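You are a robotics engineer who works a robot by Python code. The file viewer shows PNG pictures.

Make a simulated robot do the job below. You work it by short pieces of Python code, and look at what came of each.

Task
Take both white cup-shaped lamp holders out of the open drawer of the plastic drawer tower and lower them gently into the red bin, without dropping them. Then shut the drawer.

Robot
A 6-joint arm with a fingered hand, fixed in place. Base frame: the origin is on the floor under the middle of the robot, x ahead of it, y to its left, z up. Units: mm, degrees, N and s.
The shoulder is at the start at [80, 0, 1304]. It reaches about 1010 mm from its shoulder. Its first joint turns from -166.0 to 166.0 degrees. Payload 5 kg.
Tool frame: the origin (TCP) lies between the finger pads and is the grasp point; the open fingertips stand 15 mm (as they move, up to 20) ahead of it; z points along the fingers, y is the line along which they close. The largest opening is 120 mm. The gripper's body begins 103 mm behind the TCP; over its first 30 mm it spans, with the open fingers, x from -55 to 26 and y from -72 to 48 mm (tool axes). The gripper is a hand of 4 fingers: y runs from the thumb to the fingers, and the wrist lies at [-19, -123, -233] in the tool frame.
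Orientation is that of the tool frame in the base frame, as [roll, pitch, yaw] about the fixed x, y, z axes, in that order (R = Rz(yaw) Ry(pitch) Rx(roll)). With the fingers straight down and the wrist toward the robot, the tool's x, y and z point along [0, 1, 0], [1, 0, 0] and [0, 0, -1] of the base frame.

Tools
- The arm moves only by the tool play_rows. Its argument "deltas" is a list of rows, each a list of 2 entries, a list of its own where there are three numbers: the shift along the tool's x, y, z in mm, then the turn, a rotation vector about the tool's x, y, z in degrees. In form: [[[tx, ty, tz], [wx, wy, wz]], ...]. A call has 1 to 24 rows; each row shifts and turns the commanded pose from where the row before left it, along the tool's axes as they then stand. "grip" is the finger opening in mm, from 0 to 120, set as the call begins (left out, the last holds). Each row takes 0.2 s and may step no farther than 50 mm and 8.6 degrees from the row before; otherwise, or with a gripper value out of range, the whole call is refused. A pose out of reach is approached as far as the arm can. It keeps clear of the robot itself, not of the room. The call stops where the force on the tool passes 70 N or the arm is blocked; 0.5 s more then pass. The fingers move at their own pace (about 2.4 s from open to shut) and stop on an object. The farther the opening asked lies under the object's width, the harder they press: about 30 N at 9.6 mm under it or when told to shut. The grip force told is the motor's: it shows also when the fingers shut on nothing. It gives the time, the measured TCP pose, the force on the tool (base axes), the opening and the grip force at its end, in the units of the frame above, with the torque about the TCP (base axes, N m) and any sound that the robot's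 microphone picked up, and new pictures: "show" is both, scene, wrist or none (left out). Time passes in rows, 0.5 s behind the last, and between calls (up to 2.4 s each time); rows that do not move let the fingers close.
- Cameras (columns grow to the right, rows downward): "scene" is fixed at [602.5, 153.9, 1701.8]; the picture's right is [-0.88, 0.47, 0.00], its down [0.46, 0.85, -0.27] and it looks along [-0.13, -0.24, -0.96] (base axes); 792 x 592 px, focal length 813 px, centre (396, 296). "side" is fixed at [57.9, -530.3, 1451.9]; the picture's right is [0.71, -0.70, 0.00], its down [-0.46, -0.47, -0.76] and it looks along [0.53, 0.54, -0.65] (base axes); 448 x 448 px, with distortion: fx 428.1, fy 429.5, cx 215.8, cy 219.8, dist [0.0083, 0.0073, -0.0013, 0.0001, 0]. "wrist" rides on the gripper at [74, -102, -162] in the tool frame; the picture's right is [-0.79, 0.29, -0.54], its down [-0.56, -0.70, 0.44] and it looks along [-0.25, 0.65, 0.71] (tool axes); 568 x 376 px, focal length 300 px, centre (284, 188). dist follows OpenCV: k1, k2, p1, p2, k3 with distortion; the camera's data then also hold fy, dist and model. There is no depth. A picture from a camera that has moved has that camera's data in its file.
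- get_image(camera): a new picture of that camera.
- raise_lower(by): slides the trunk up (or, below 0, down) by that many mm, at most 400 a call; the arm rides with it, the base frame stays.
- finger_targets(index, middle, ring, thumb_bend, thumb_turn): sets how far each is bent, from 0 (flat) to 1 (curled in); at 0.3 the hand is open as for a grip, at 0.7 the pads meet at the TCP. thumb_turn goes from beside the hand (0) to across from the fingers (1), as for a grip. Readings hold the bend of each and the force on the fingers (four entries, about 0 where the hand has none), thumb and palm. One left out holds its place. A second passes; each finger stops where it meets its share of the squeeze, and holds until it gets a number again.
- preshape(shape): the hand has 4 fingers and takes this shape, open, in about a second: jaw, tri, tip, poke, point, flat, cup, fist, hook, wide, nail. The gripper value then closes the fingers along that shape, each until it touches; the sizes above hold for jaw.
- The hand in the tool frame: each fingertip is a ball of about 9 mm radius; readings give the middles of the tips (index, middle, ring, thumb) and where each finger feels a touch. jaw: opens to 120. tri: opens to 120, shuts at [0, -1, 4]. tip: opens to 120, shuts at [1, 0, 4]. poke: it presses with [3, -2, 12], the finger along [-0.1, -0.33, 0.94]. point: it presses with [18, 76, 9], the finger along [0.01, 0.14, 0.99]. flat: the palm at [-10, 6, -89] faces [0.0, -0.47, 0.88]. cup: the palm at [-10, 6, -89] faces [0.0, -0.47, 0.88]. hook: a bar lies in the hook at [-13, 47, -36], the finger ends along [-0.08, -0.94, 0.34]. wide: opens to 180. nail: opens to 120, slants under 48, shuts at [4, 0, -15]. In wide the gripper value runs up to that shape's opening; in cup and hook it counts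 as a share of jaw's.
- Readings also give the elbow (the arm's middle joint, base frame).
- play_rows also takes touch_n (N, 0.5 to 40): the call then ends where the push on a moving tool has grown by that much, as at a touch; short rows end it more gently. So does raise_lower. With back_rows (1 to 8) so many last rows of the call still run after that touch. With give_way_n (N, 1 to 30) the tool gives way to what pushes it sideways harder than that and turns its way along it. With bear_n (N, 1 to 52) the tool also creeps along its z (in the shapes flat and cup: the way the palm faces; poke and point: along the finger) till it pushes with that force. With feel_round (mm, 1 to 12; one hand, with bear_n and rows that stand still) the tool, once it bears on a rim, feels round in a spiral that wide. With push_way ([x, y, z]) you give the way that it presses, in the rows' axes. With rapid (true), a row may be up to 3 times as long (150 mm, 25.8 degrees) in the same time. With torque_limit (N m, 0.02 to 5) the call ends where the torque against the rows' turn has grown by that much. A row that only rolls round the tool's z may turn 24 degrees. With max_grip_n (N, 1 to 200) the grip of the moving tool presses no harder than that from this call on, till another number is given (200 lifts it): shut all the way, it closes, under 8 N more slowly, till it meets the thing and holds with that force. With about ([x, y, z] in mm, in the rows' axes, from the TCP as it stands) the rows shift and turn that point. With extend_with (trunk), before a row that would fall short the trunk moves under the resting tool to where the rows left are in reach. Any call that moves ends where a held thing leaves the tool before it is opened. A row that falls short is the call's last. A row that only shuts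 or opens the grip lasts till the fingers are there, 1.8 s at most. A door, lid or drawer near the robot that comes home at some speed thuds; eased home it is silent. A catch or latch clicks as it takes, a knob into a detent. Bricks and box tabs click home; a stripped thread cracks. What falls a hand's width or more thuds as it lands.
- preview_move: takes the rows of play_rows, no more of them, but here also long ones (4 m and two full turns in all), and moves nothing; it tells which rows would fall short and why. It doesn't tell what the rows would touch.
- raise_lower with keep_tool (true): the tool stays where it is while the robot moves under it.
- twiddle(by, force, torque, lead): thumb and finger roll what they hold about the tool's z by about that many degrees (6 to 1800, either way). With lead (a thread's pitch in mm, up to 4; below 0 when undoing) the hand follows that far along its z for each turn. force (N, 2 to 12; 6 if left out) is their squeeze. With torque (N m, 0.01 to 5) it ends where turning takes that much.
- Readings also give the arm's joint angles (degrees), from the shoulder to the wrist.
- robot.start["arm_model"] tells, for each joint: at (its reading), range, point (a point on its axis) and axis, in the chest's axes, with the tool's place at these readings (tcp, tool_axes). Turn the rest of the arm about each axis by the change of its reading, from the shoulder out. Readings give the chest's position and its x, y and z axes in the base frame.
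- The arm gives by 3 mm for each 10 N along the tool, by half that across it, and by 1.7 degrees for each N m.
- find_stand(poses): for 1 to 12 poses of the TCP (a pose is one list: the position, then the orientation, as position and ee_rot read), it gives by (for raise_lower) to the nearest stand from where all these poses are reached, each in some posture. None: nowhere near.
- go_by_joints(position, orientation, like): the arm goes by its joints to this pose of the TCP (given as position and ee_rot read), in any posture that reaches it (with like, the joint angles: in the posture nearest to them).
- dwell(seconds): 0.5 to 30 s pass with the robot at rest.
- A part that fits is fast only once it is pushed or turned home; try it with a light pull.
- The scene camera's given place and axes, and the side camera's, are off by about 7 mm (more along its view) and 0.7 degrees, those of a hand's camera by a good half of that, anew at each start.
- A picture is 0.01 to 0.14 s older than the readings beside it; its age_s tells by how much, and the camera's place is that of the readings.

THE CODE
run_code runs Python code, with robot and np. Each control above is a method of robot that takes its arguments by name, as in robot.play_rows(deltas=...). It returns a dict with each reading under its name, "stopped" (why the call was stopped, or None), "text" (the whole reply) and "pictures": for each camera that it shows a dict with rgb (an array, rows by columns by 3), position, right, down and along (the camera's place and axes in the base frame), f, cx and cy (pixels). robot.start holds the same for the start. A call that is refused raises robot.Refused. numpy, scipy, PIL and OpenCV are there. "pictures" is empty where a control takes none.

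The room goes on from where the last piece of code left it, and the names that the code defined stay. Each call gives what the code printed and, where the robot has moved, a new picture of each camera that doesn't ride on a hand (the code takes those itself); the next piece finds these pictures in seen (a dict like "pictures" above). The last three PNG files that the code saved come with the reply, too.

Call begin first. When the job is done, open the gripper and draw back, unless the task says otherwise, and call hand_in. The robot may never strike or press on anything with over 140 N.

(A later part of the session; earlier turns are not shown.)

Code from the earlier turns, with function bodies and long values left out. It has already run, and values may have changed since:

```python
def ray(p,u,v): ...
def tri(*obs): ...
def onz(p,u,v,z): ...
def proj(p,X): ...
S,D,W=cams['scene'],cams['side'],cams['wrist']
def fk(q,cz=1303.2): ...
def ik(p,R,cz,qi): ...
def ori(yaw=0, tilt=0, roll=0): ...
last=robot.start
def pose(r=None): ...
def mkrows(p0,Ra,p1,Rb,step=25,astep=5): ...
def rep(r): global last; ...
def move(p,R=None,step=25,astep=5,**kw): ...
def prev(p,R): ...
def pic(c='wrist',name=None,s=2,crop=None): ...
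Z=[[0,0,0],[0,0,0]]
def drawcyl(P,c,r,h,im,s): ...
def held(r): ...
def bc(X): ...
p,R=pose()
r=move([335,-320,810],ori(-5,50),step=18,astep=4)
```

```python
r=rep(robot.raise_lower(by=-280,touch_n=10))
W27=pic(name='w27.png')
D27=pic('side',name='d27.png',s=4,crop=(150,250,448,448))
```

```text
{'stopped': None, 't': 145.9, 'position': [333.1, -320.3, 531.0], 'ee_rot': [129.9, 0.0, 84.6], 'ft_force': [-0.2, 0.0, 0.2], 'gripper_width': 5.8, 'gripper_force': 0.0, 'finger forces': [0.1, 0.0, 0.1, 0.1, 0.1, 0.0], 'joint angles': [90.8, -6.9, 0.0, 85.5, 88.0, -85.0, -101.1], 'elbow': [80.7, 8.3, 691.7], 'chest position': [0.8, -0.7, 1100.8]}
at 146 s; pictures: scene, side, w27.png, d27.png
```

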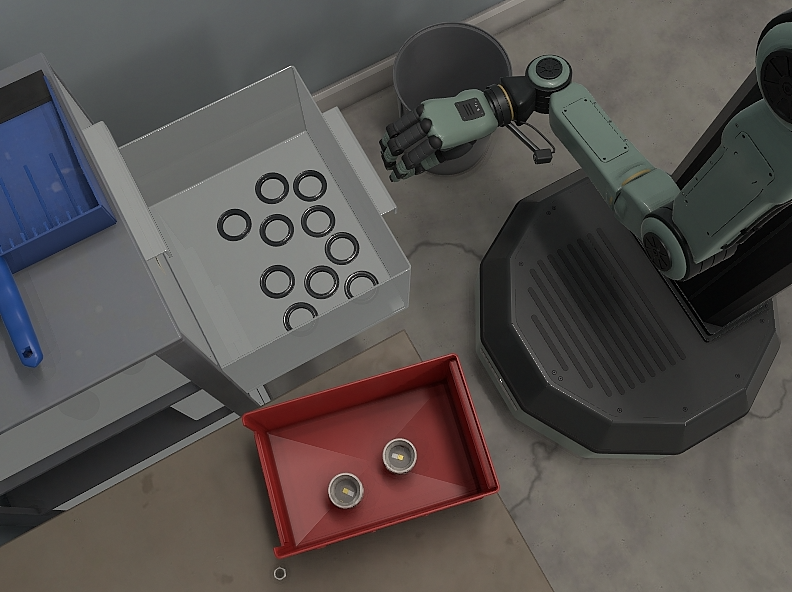

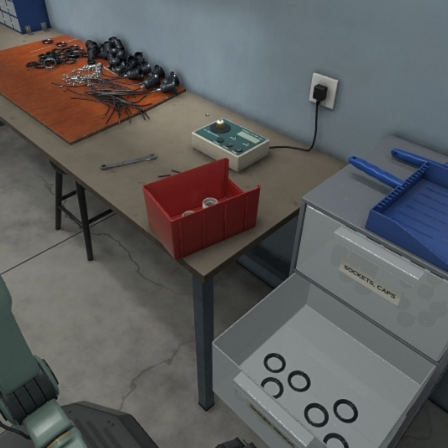

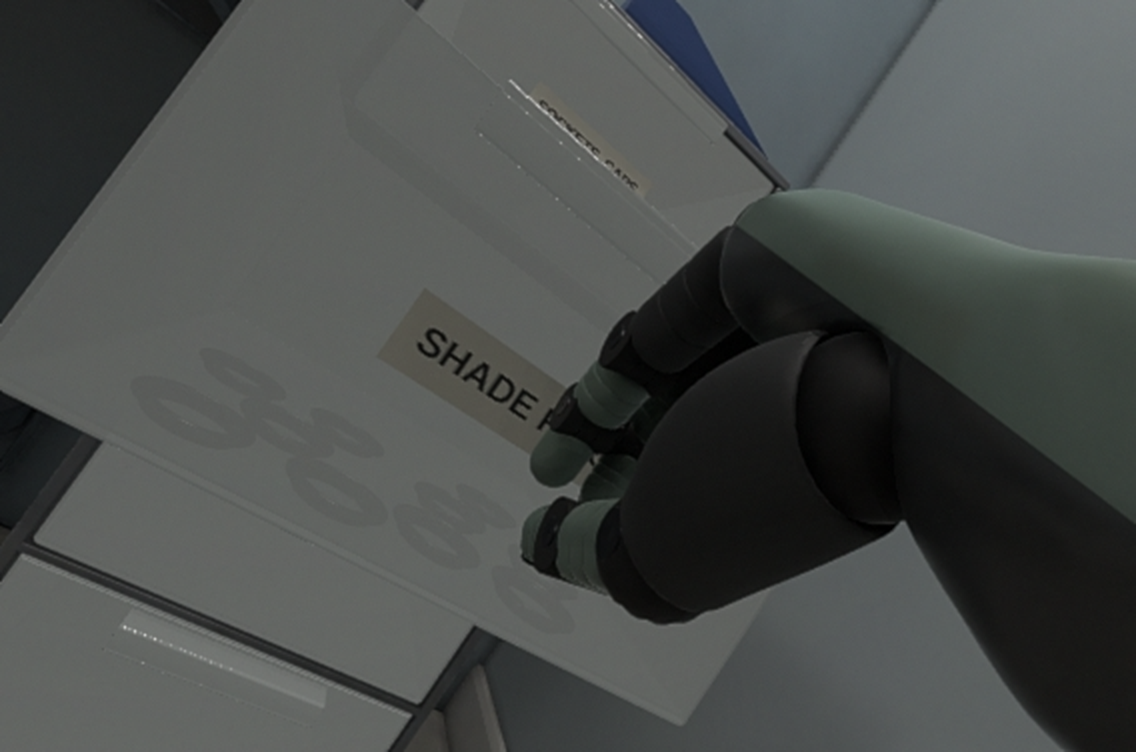

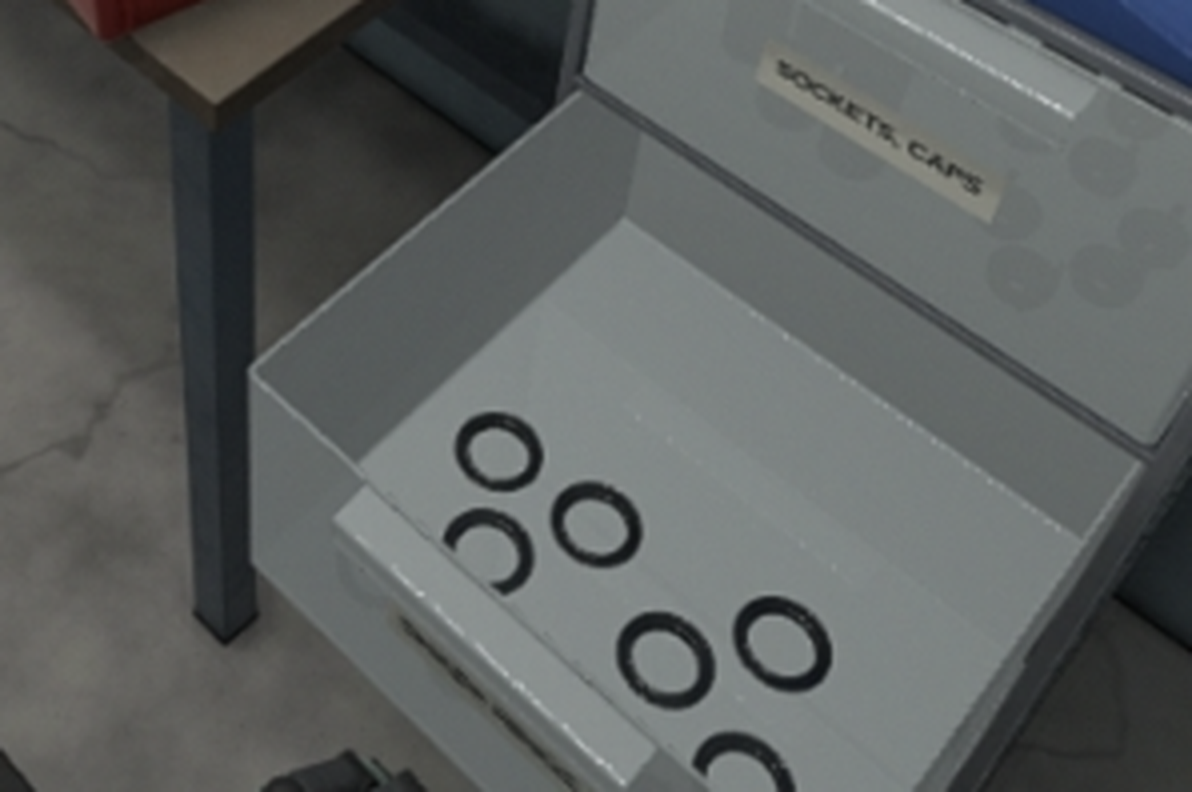

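```python
Rp=ori(-3,52)
r=move([375,-308,527],Rp,step=10,touch_n=5)
prev([690,-308,527],Rp)
r=move([420,-308,527],Rp,step=2.5,touch_n=2.5)
print(r['text'])
W28=pic(name='w28.png')
```

```text
{'stopped': None, 't': 148.0, 'position': [375.9, -307.7, 526.8], 'ee_rot': [128.1, 0.2, 87.4], 'ft_force': [0.1, 0.3, -1.1], 'gripper_width': 5.8, 'gripper_force': 0.2, 'finger forces': [0.0, 0.1, 0.0, 0.0, 0.1, 0.0], 'joint angles': [83.5, -6.2, 0.0, 82.6, 91.1, -80.7, -103.8], 'elbow': [79.1, 4.7, 690.1], 'chest position': [0.9, -0.9, 1100.8]}
every row is in reach
fingertips at the last pose, as now bent (base frame): [[702.0, -301.0, 534.0], [700.0, -323.0, 535.0], [697.0, -344.0, 537.0], [685.0, -309.0, 515.0]]
{'stopped': "stopped in row 9: the force on the tool changed by as much as was asked; the commanded pose now lies on the row's line, as far along as the tool got", 't': 150.4, 'position': [393.2, -307.6, 526.7], 'ee_rot': [128.0, 0.3, 87.3], 'ft_force': [-0.9, 0.5, 0.8], 'gripper_width': 5.5, 'gripper_force': 0.1, 'finger forces': [0.0, 1.3, 0.0, 0.0, 0.0, 0.1], 'joint angles': [80.2, -5.9, 0.0, 82.5, 91.9, -77.5, -103.7], 'elbow': [78.7, 4.1, 694.6], 'chest position': [0.7, -0.7, 1100.8]}
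   >> touch: [-, [-13.8, 34.8, 1.8], -, -]
t: 150.4
position: [393.2, -307.6, 526.7]
ee_rot: [128.0, 0.3, 87.3]
ft_force: [-0.9, 0.5, 0.8]
wrist_torque: [-0.02, -0.05, -0.03]
gripper_width: 5.5
gripper_force: 0.1
shape: jaw
bend: [0.68, 0.69, 0.68, 0.68, 1.0]
finger forces: [0.0, 1.3, 0.0, 0.0, 0.0, 0.1]
fingertips: [[8.0, 12.0, 5.0], [-14.1, 11.1, 4.1], [-35.1, 12.7, 1.0], [0.2, -12.8, 3.6]]
touch: [-, [-13.8, 34.8, 1.8], -, -]
joint angles: [80.2, -5.9, 0.0, 82.5, 91.9, -77.5, -103.7]
elbow: [78.7, 4.1, 694.6]
joints allow a turn about the tool's z of: [60.0, -100.0]
trunk travel left (down, up): [-379.0, 461.0]
chest position: [0.7, -0.7, 1100.8]
chest axes: [[1.0, 0.0, 0.0001], [0.0, 1.0, 0.0001], [-0.0001, -0.0001, 1.0]]
stopped in row 9: the force on the tool changed by as much as was asked; the commanded pose now lies on the row's line, as far along as the tool got
at 150 s; pictures: scene, side, w28.png
```

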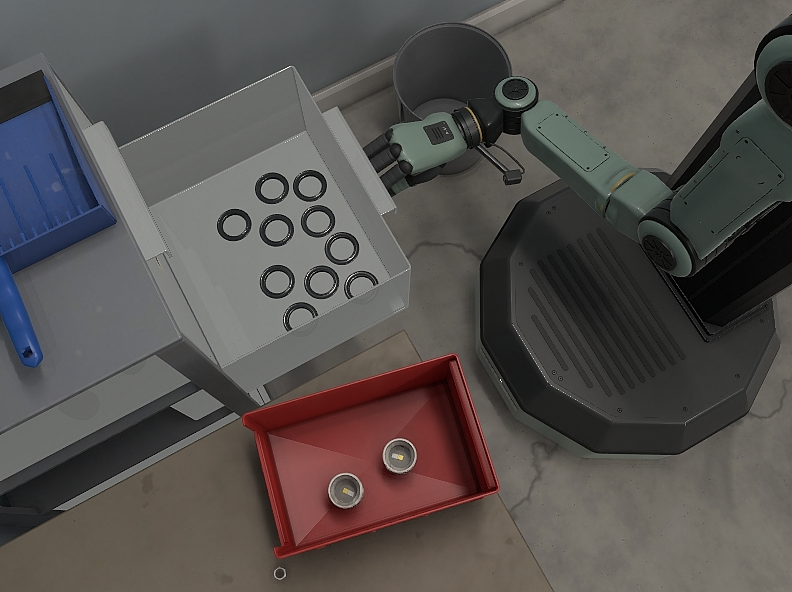

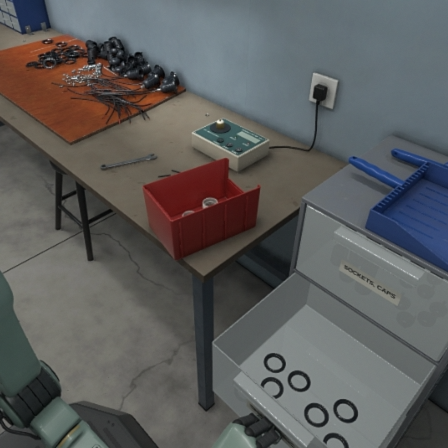

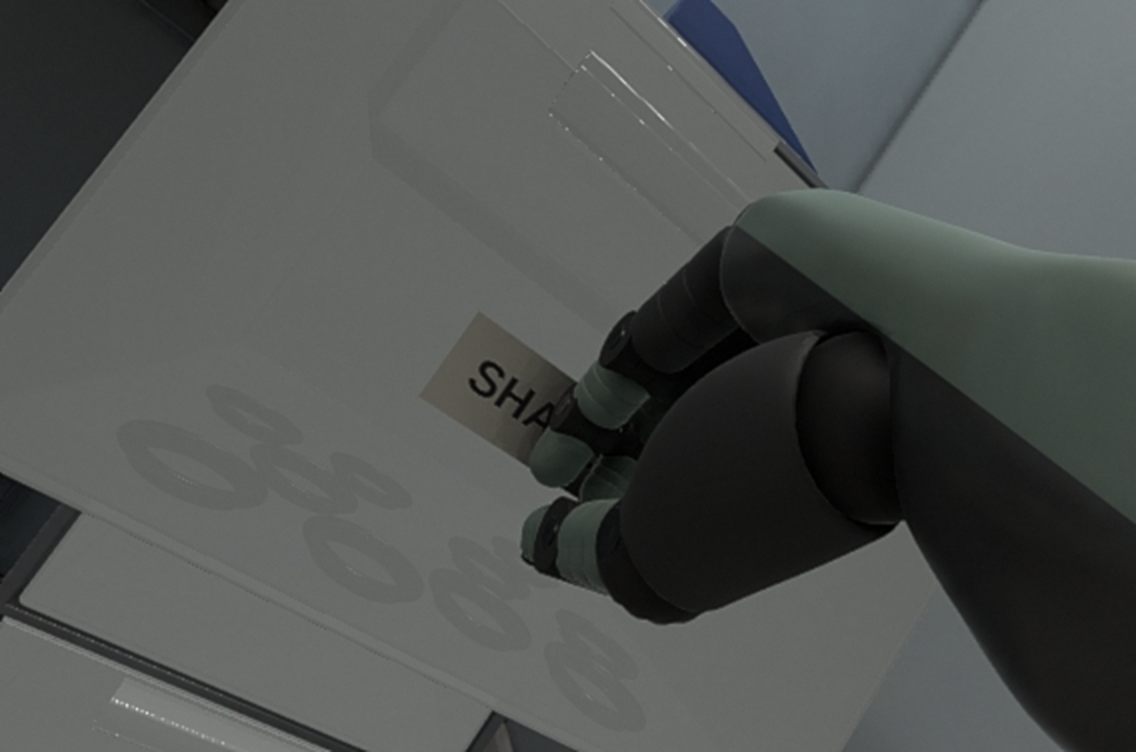

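```python
r=move([470,-308,527],Rp,step=5,touch_n=18)
print(r['fingertips'],r['wrist_torque'])
W29=pic(name='w29.png')
```

```text
{'stopped': None, 't': 154.1, 'position': [470.3, -308.7, 527.8], 'ee_rot': [127.6, -0.2, 86.6], 'ft_force': [-2.0, 1.6, -0.1], 'gripper_width': 5.1, 'gripper_force': 0.0, 'finger forces': [0.1, 1.8, 0.1, 0.1, 0.0, 0.0], 'joint angles': [67.4, -2.8, 0.0, 79.1, 95.9, -64.7, -104.7], 'elbow': [84.2, -17.1, 691.7], 'chest position': [0.6, -0.6, 1100.8]}
   >> touch: [-, [-13.4, 34.9, 1.6], -, -]
[[8.0, 12.0, 5.0], [-13.9, 12.5, 5.1], [-35.1, 12.7, 1.0], [0.2, -12.8, 3.6]] [-0.03, -0.09, 0.01]
at 154 s; pictures: scene, side, w29.png
```

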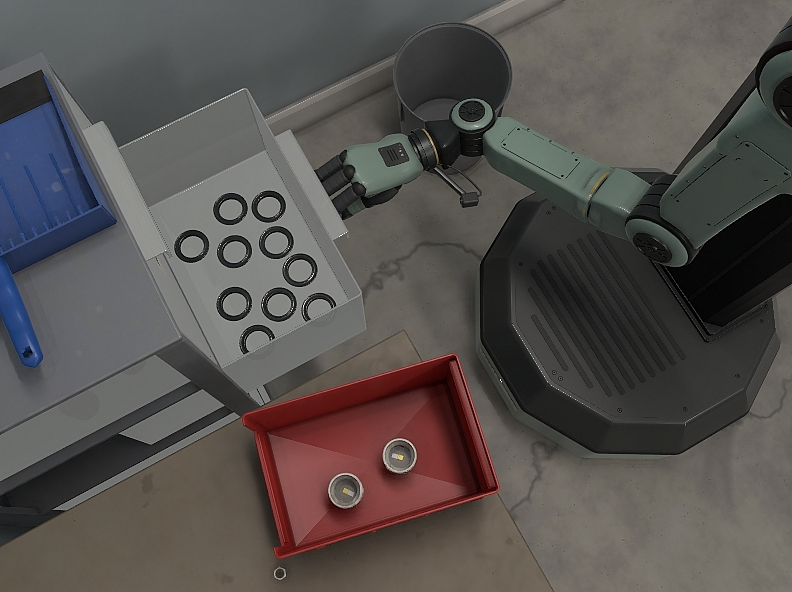

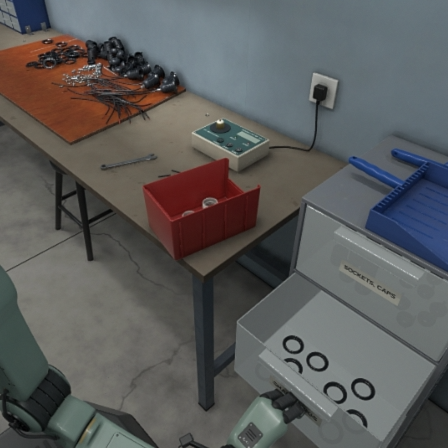

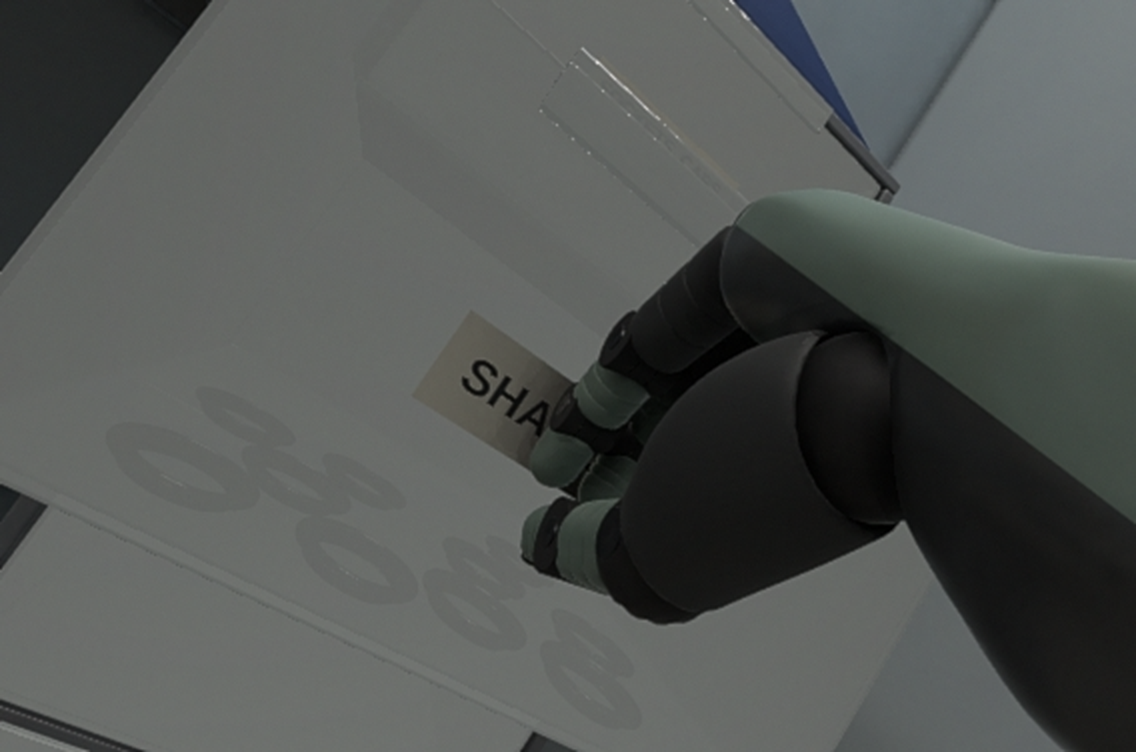

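```python
r=move([655,-308,527],Rp,step=8,touch_n=8)
if r['stopped'] is None:
    r=move([690,-308,527],Rp,step=1.5,touch_n=7)
print(r['text'])
W30=pic(name='w30.png')
D30=pic('side',name='d30.png',s=4,crop=(230,180,448,448))
S30=pic('scene',name='s30.png',s=3,crop=(40,80,340,440))
```

```text
{'stopped': None, 't': 162.0, 'position': [656.1, -307.6, 526.7], 'ee_rot': [128.1, 0.0, 87.1], 'ft_force': [-2.9, 0.1, -0.2], 'gripper_width': 5.1, 'gripper_force': 0.1, 'finger forces': [0.0, 2.7, 0.0, 0.0, 0.0, 0.0], 'joint angles': [44.8, 13.5, 0.0, 58.9, 107.3, -44.3, -114.4], 'elbow': [175.6, -94.8, 713.3], 'chest position': [0.6, -0.7, 1100.8]}
   >> touch: [-, [-13.3, 34.8, 3.0], -, -]
{'stopped': "stopped in row 23: the force on the tool changed by as much as was asked; the commanded pose now lies on the row's line, as far along as the tool got", 't': 167.1, 'position': [684.6, -307.9, 526.3], 'ee_rot': [127.9, -0.3, 86.7], 'ft_force': [-5.8, -0.9, 0.1], 'gripper_width': 5.5, 'gripper_force': 0.1, 'finger forces': [0.0, 5.0, 0.0, 0.1, 0.0, 0.0], 'joint angles': [42.2, 17.2, 0.0, 53.2, 111.3, -42.4, -118.3], 'elbow': [198.9, -105.1, 723.4], 'chest position': [0.5, -0.8, 1100.8]}
   >> touch: [-, [-13.9, 35.0, 0.7], -, -]
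   >> heard: click
t: 167.1
position: [684.6, -307.9, 526.3]
ee_rot: [127.9, -0.3, 86.7]
ft_force: [-5.8, -0.9, 0.1]
wrist_torque: [0.01, -0.11, -0.08]
gripper_width: 5.5
gripper_force: 0.1
shape: jaw
bend: [0.68, 0.69, 0.68, 0.68, 1.0]
finger forces: [0.0, 5.0, 0.0, 0.1, 0.0, 0.0]
fingertips: [[8.0, 12.0, 5.0], [-14.3, 11.5, 3.8], [-35.1, 12.7, 1.0], [0.2, -12.8, 3.6]]
touch: [-, [-13.9, 35.0, 0.7], -, -]
joint angles: [42.2, 17.2, 0.0, 53.2, 111.3, -42.4, -118.3]
elbow: [198.9, -105.1, 723.4]
joints allow a turn about the tool's z of: [40.0, -110.0]
trunk travel left (down, up): [-379.0, 461.0]
chest position: [0.5, -0.8, 1100.8]
chest axes: [[1.0, 0.0, 0.0003], [0.0, 1.0, 0.0002], [-0.0003, -0.0002, 1.0]]
heard: click
stopped in row 23: the force on the tool changed by as much as was asked; the commanded pose now lies on the row's line, as far along as the tool got
at 167 s; pictures: scene, side, w30.png, d30.png, s30.png
```

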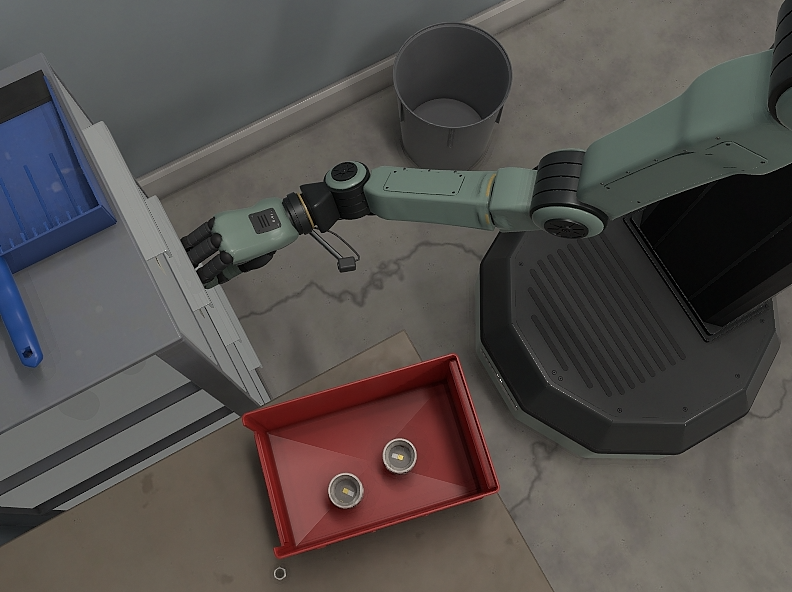

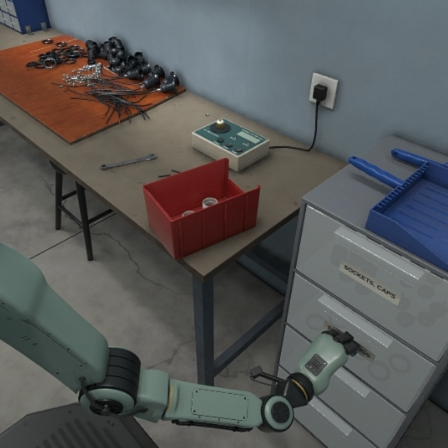

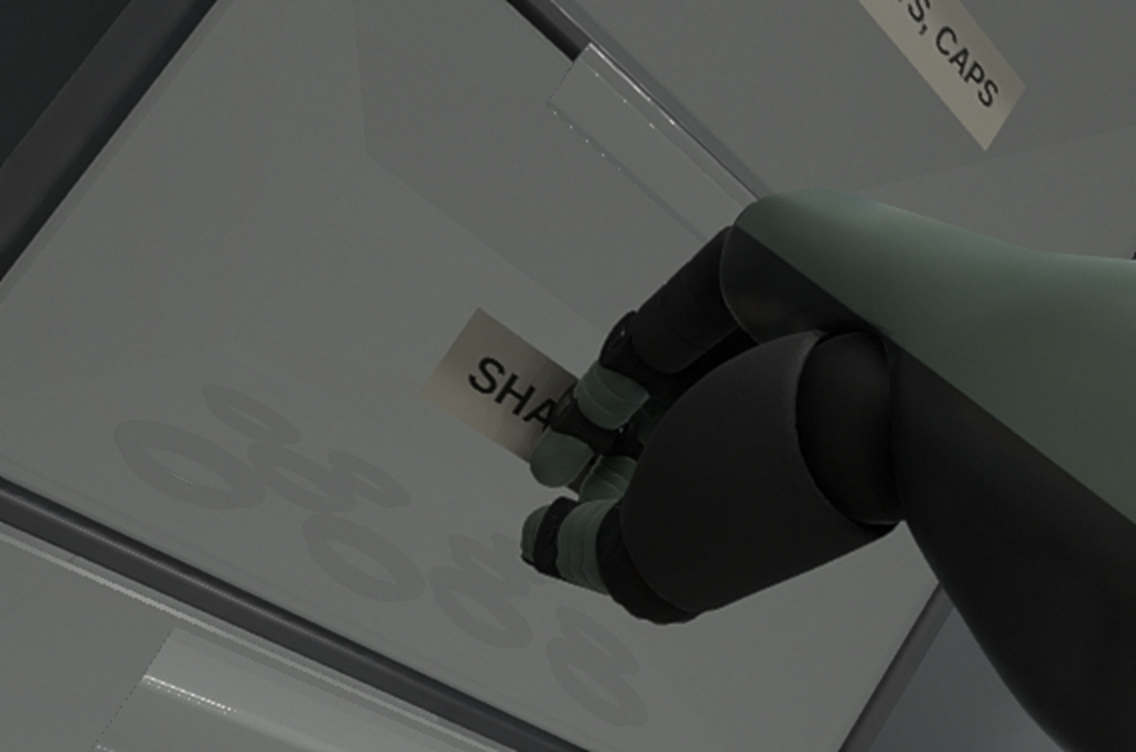

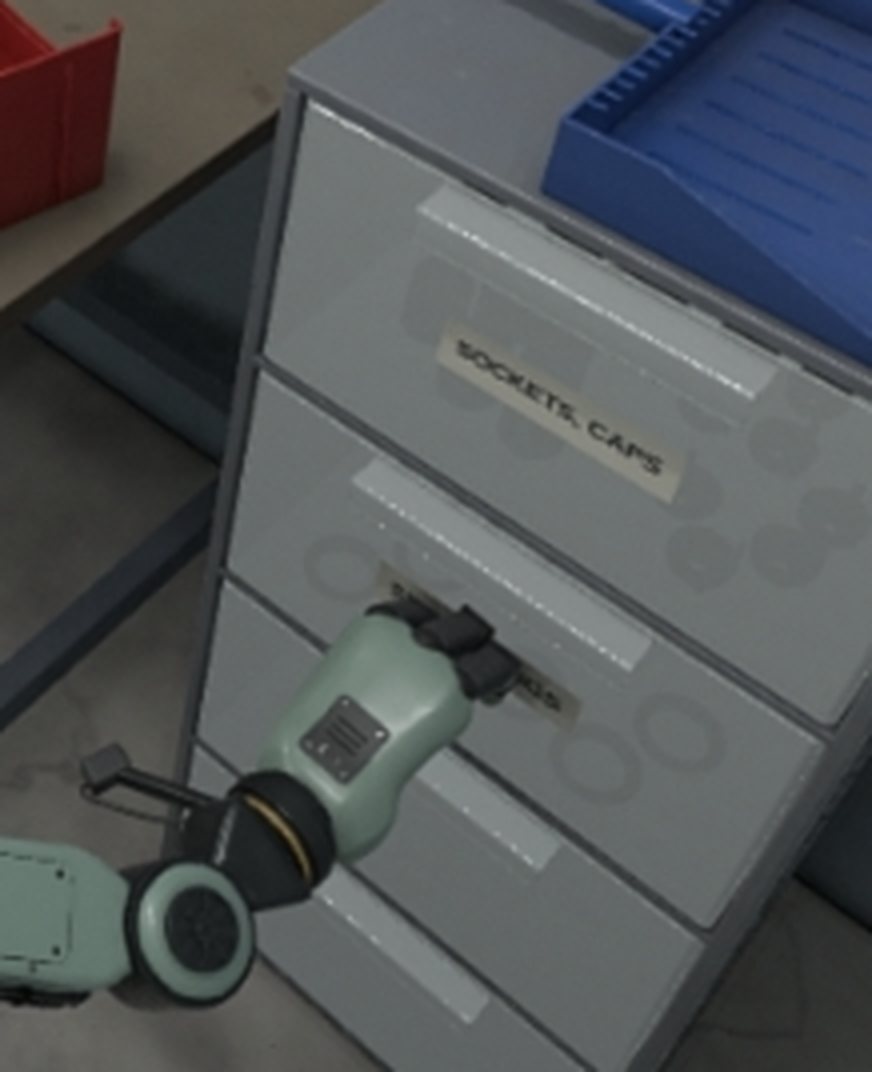

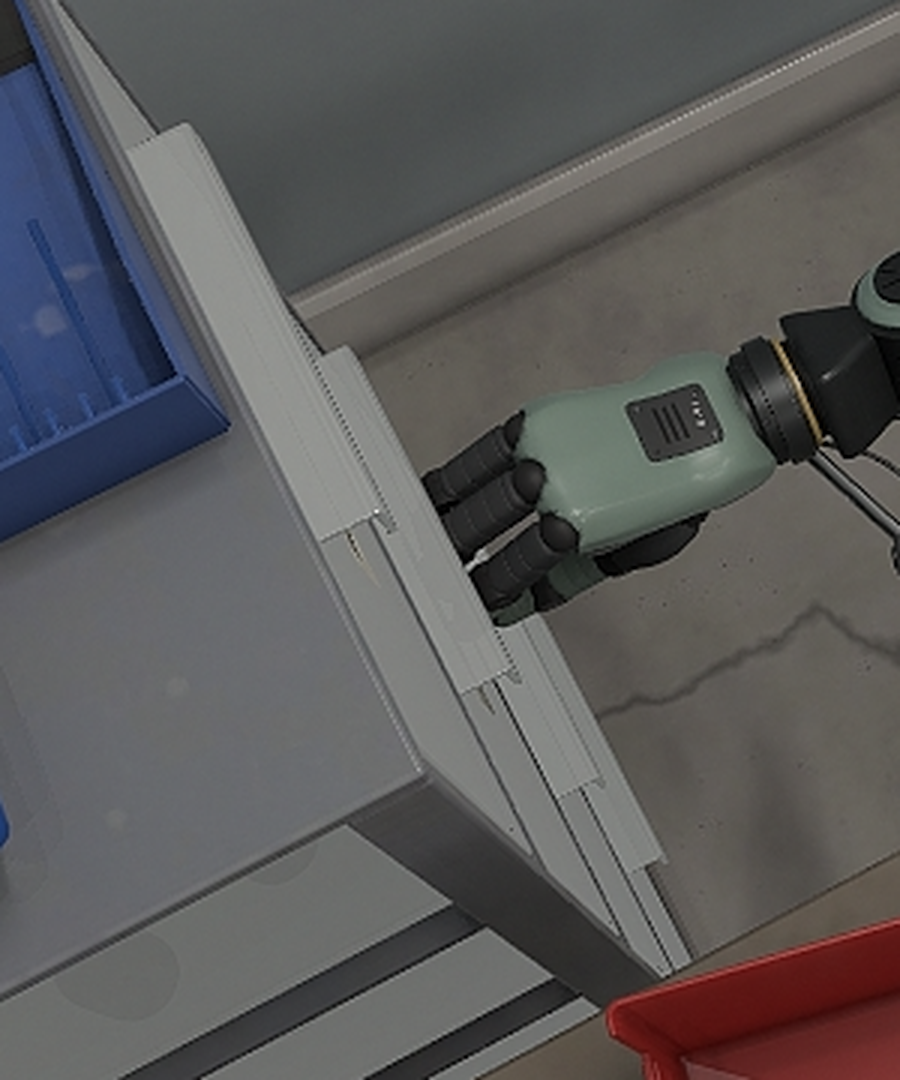

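```python
r=move([660,-308,527],Rp,step=5)
r=move([480,-308,540],Rp,step=20)
r=rep(robot.play_rows(deltas=[Z]*3,grip=120))
r=rep(robot.dwell(seconds=3))
W31=pic(name='w31.png')
D31=pic('side',name='d31.png',s=4,crop=(230,180,448,448))
S31=pic('scene',name='s31.png',s=2.5,crop=(40,80,520,592))
# handle corners of the drawers should lie on one vertical line
for n,(u,v),z in [('top',(379,512),853.5),('ours',(514,670),633.5),('third',(601,779),413.5)]:
    print(n,onz(S30,u/3+40,v/3+80,z))
```

```text
{'stopped': None, 't': 168.6, 'position': [662.0, -306.7, 524.9], 'ee_rot': [128.5, -0.1, 87.3], 'ft_force': [-0.4, 0.4, -0.5], 'gripper_width': 5.9, 'gripper_force': 0.0, 'finger forces': [0.0, 0.0, 0.1, 0.1, 0.0, 0.0], 'joint angles': [44.2, 14.2, 0.0, 58.3, 106.8, -43.7, -114.0], 'elbow': [178.2, -94.4, 715.0], 'chest position': [0.9, -0.7, 1100.8]}
{'stopped': None, 't': 171.0, 'position': [479.4, -307.4, 542.4], 'ee_rot': [128.1, 0.3, 87.0], 'ft_force': [-0.2, -0.2, -0.7], 'gripper_width': 5.9, 'gripper_force': 0.0, 'finger forces': [0.0, 0.1, 0.1, 0.0, 0.0, 0.1], 'joint angles': [66.1, -3.0, 0.0, 82.1, 94.2, -63.5, -101.8], 'elbow': [87.5, -15.9, 692.8], 'chest position': [0.9, -0.7, 1100.8]}
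{'stopped': None, 't': 173.5, 'position': [479.7, -307.6, 542.3], 'ee_rot': [128.2, 0.2, 87.1], 'ft_force': [-0.5, -0.4, 0.4], 'gripper_width': 116.7, 'gripper_force': 0.0, 'finger forces': [0.1, 0.0, 0.0, 0.1, 0.0, 0.0], 'joint angles': [66.1, -2.9, 0.0, 82.1, 94.1, -63.5, -101.7], 'elbow': [87.5, -15.9, 692.8], 'chest position': [0.8, -0.7, 1100.8]}
{'stopped': None, 't': 176.5, 'position': [479.7, -307.6, 542.3], 'ee_rot': [128.2, 0.2, 87.1], 'ft_force': [-0.9, -0.1, 0.2], 'gripper_width': 116.7, 'gripper_force': 0.2, 'finger forces': [0.0, 0.0, 0.1, 0.0, 0.1, 0.0], 'joint angles': [66.1, -2.9, 0.0, 82.1, 94.1, -63.5, -101.7], 'elbow': [87.5, -15.9, 692.8], 'chest position': [0.8, -0.7, 1100.8]}
top [ 686.  -224.7  853.5]
ours [ 684.5 -224.3  633.5]
third [ 685.6 -224.2  413.5]
at 177 s; pictures: scene, side, w31.png, d31.png, s31.png
```

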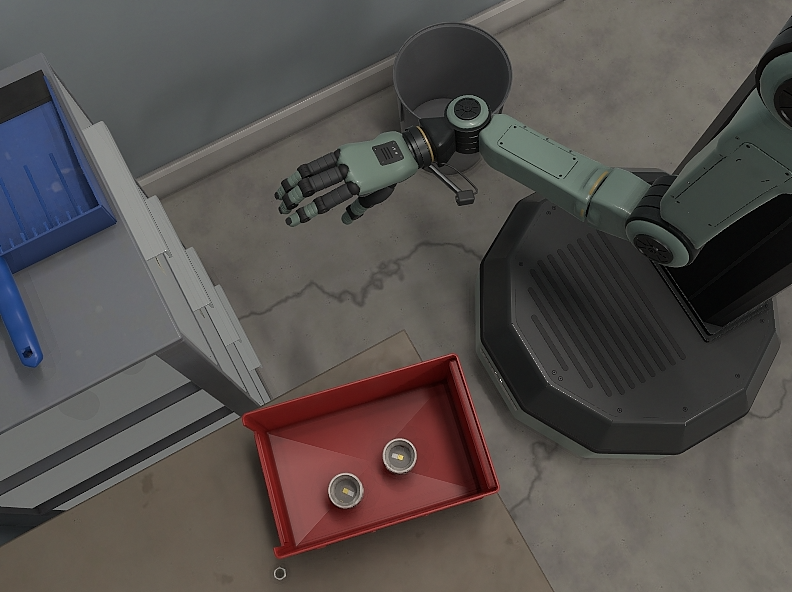

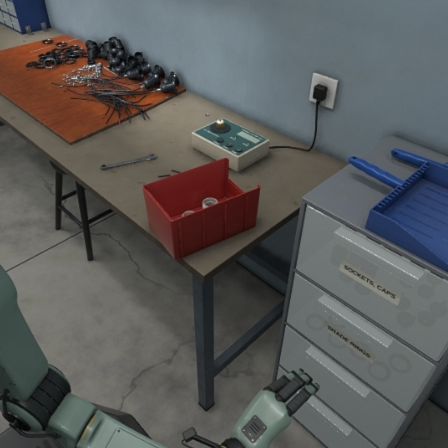

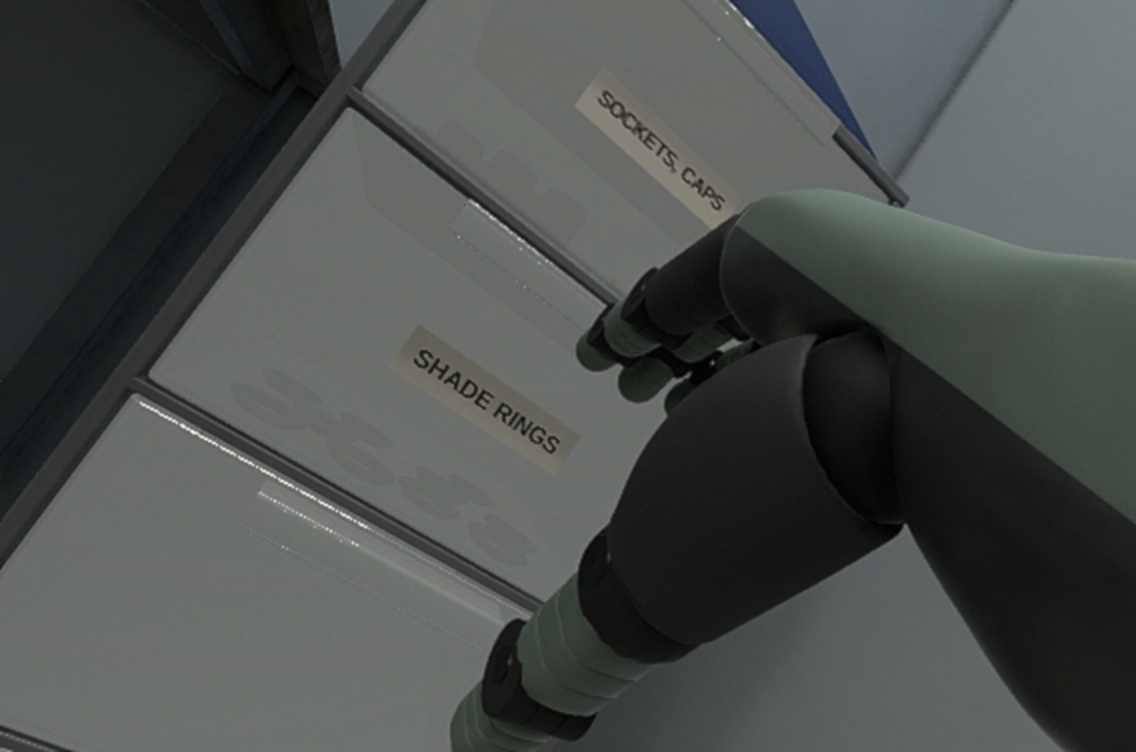

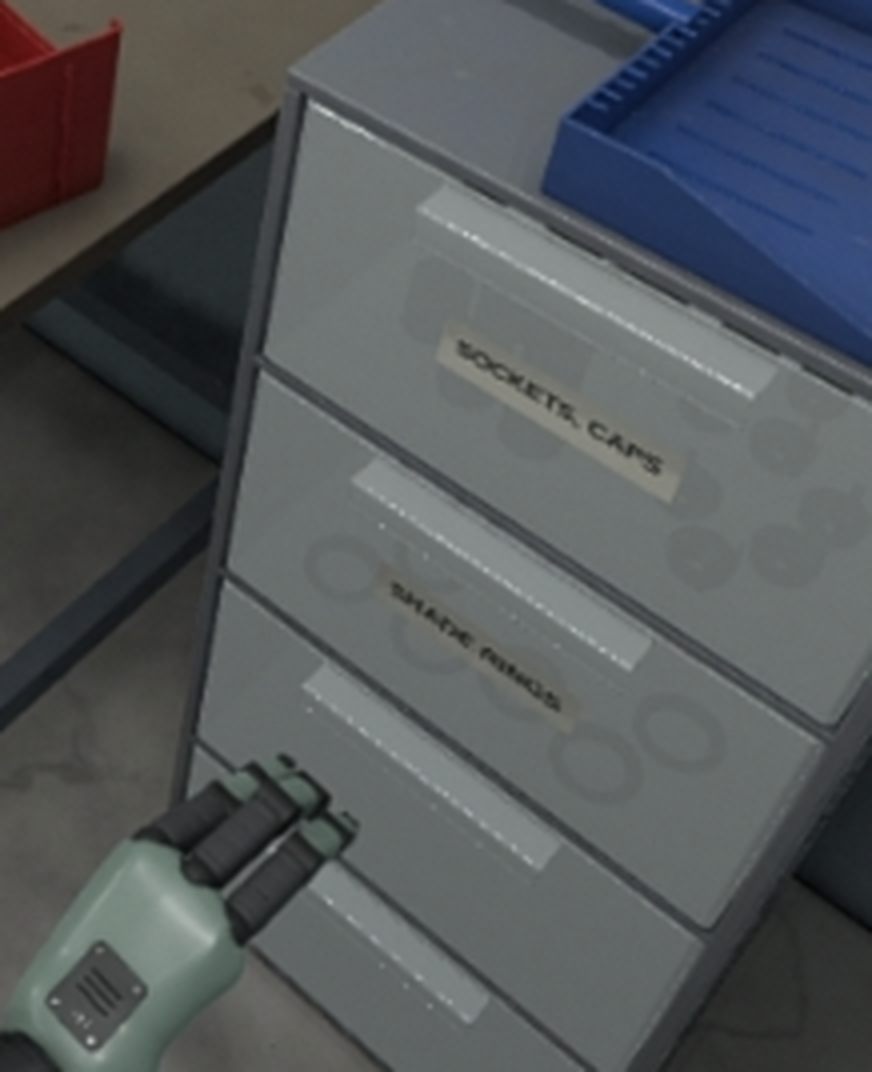

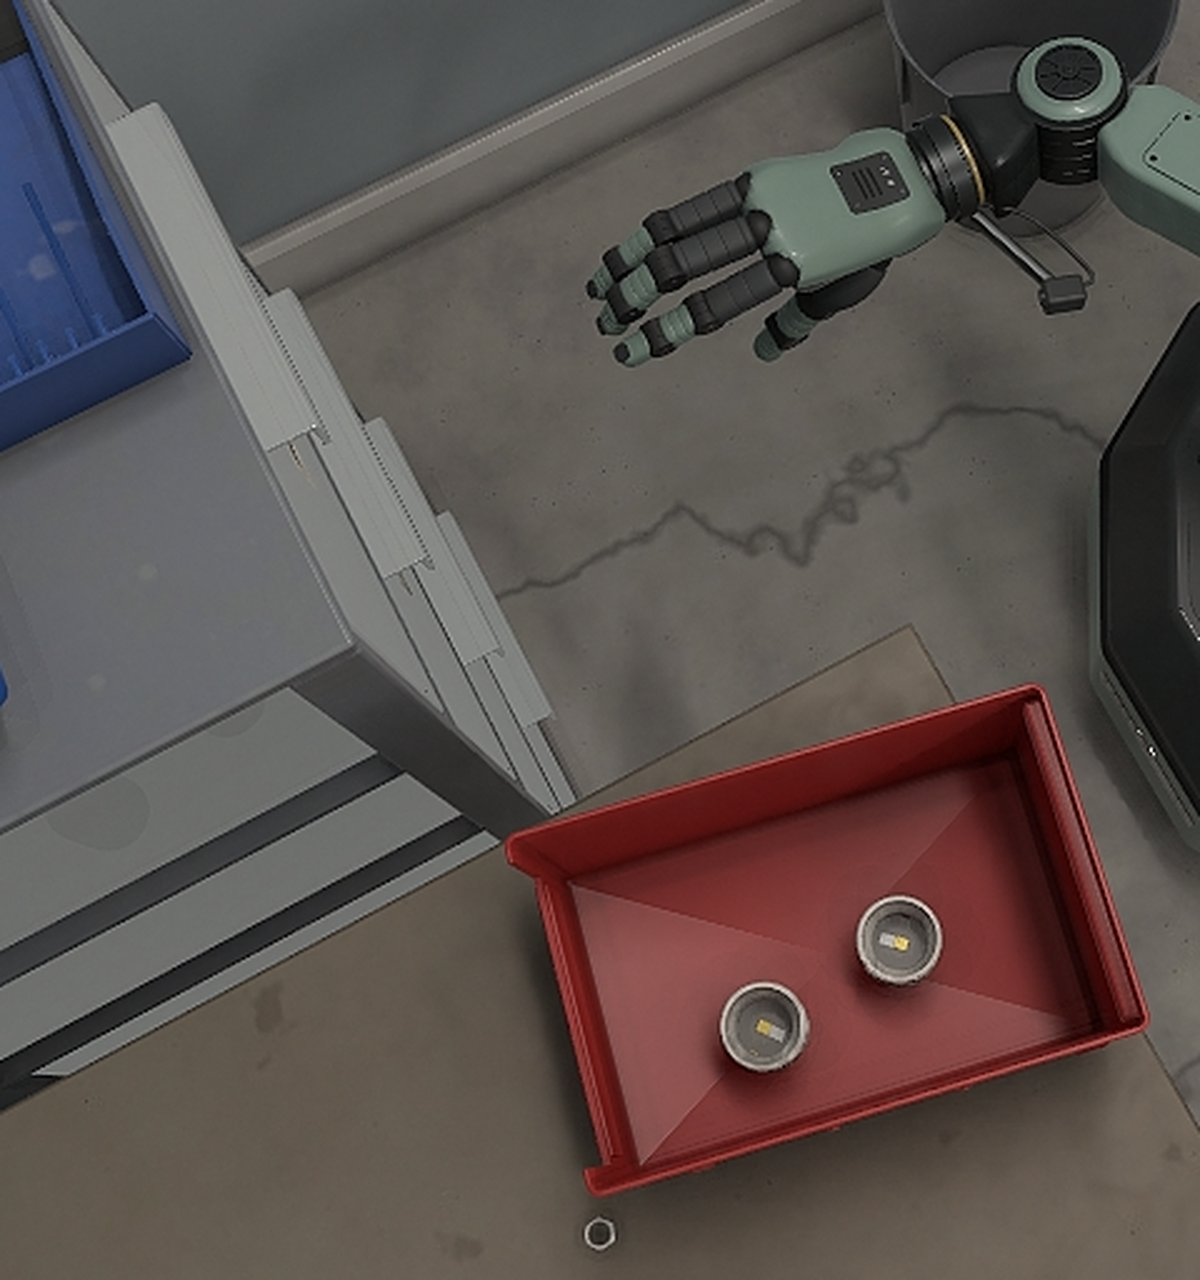

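Request:
hand_in()

```text
Handed in.
```

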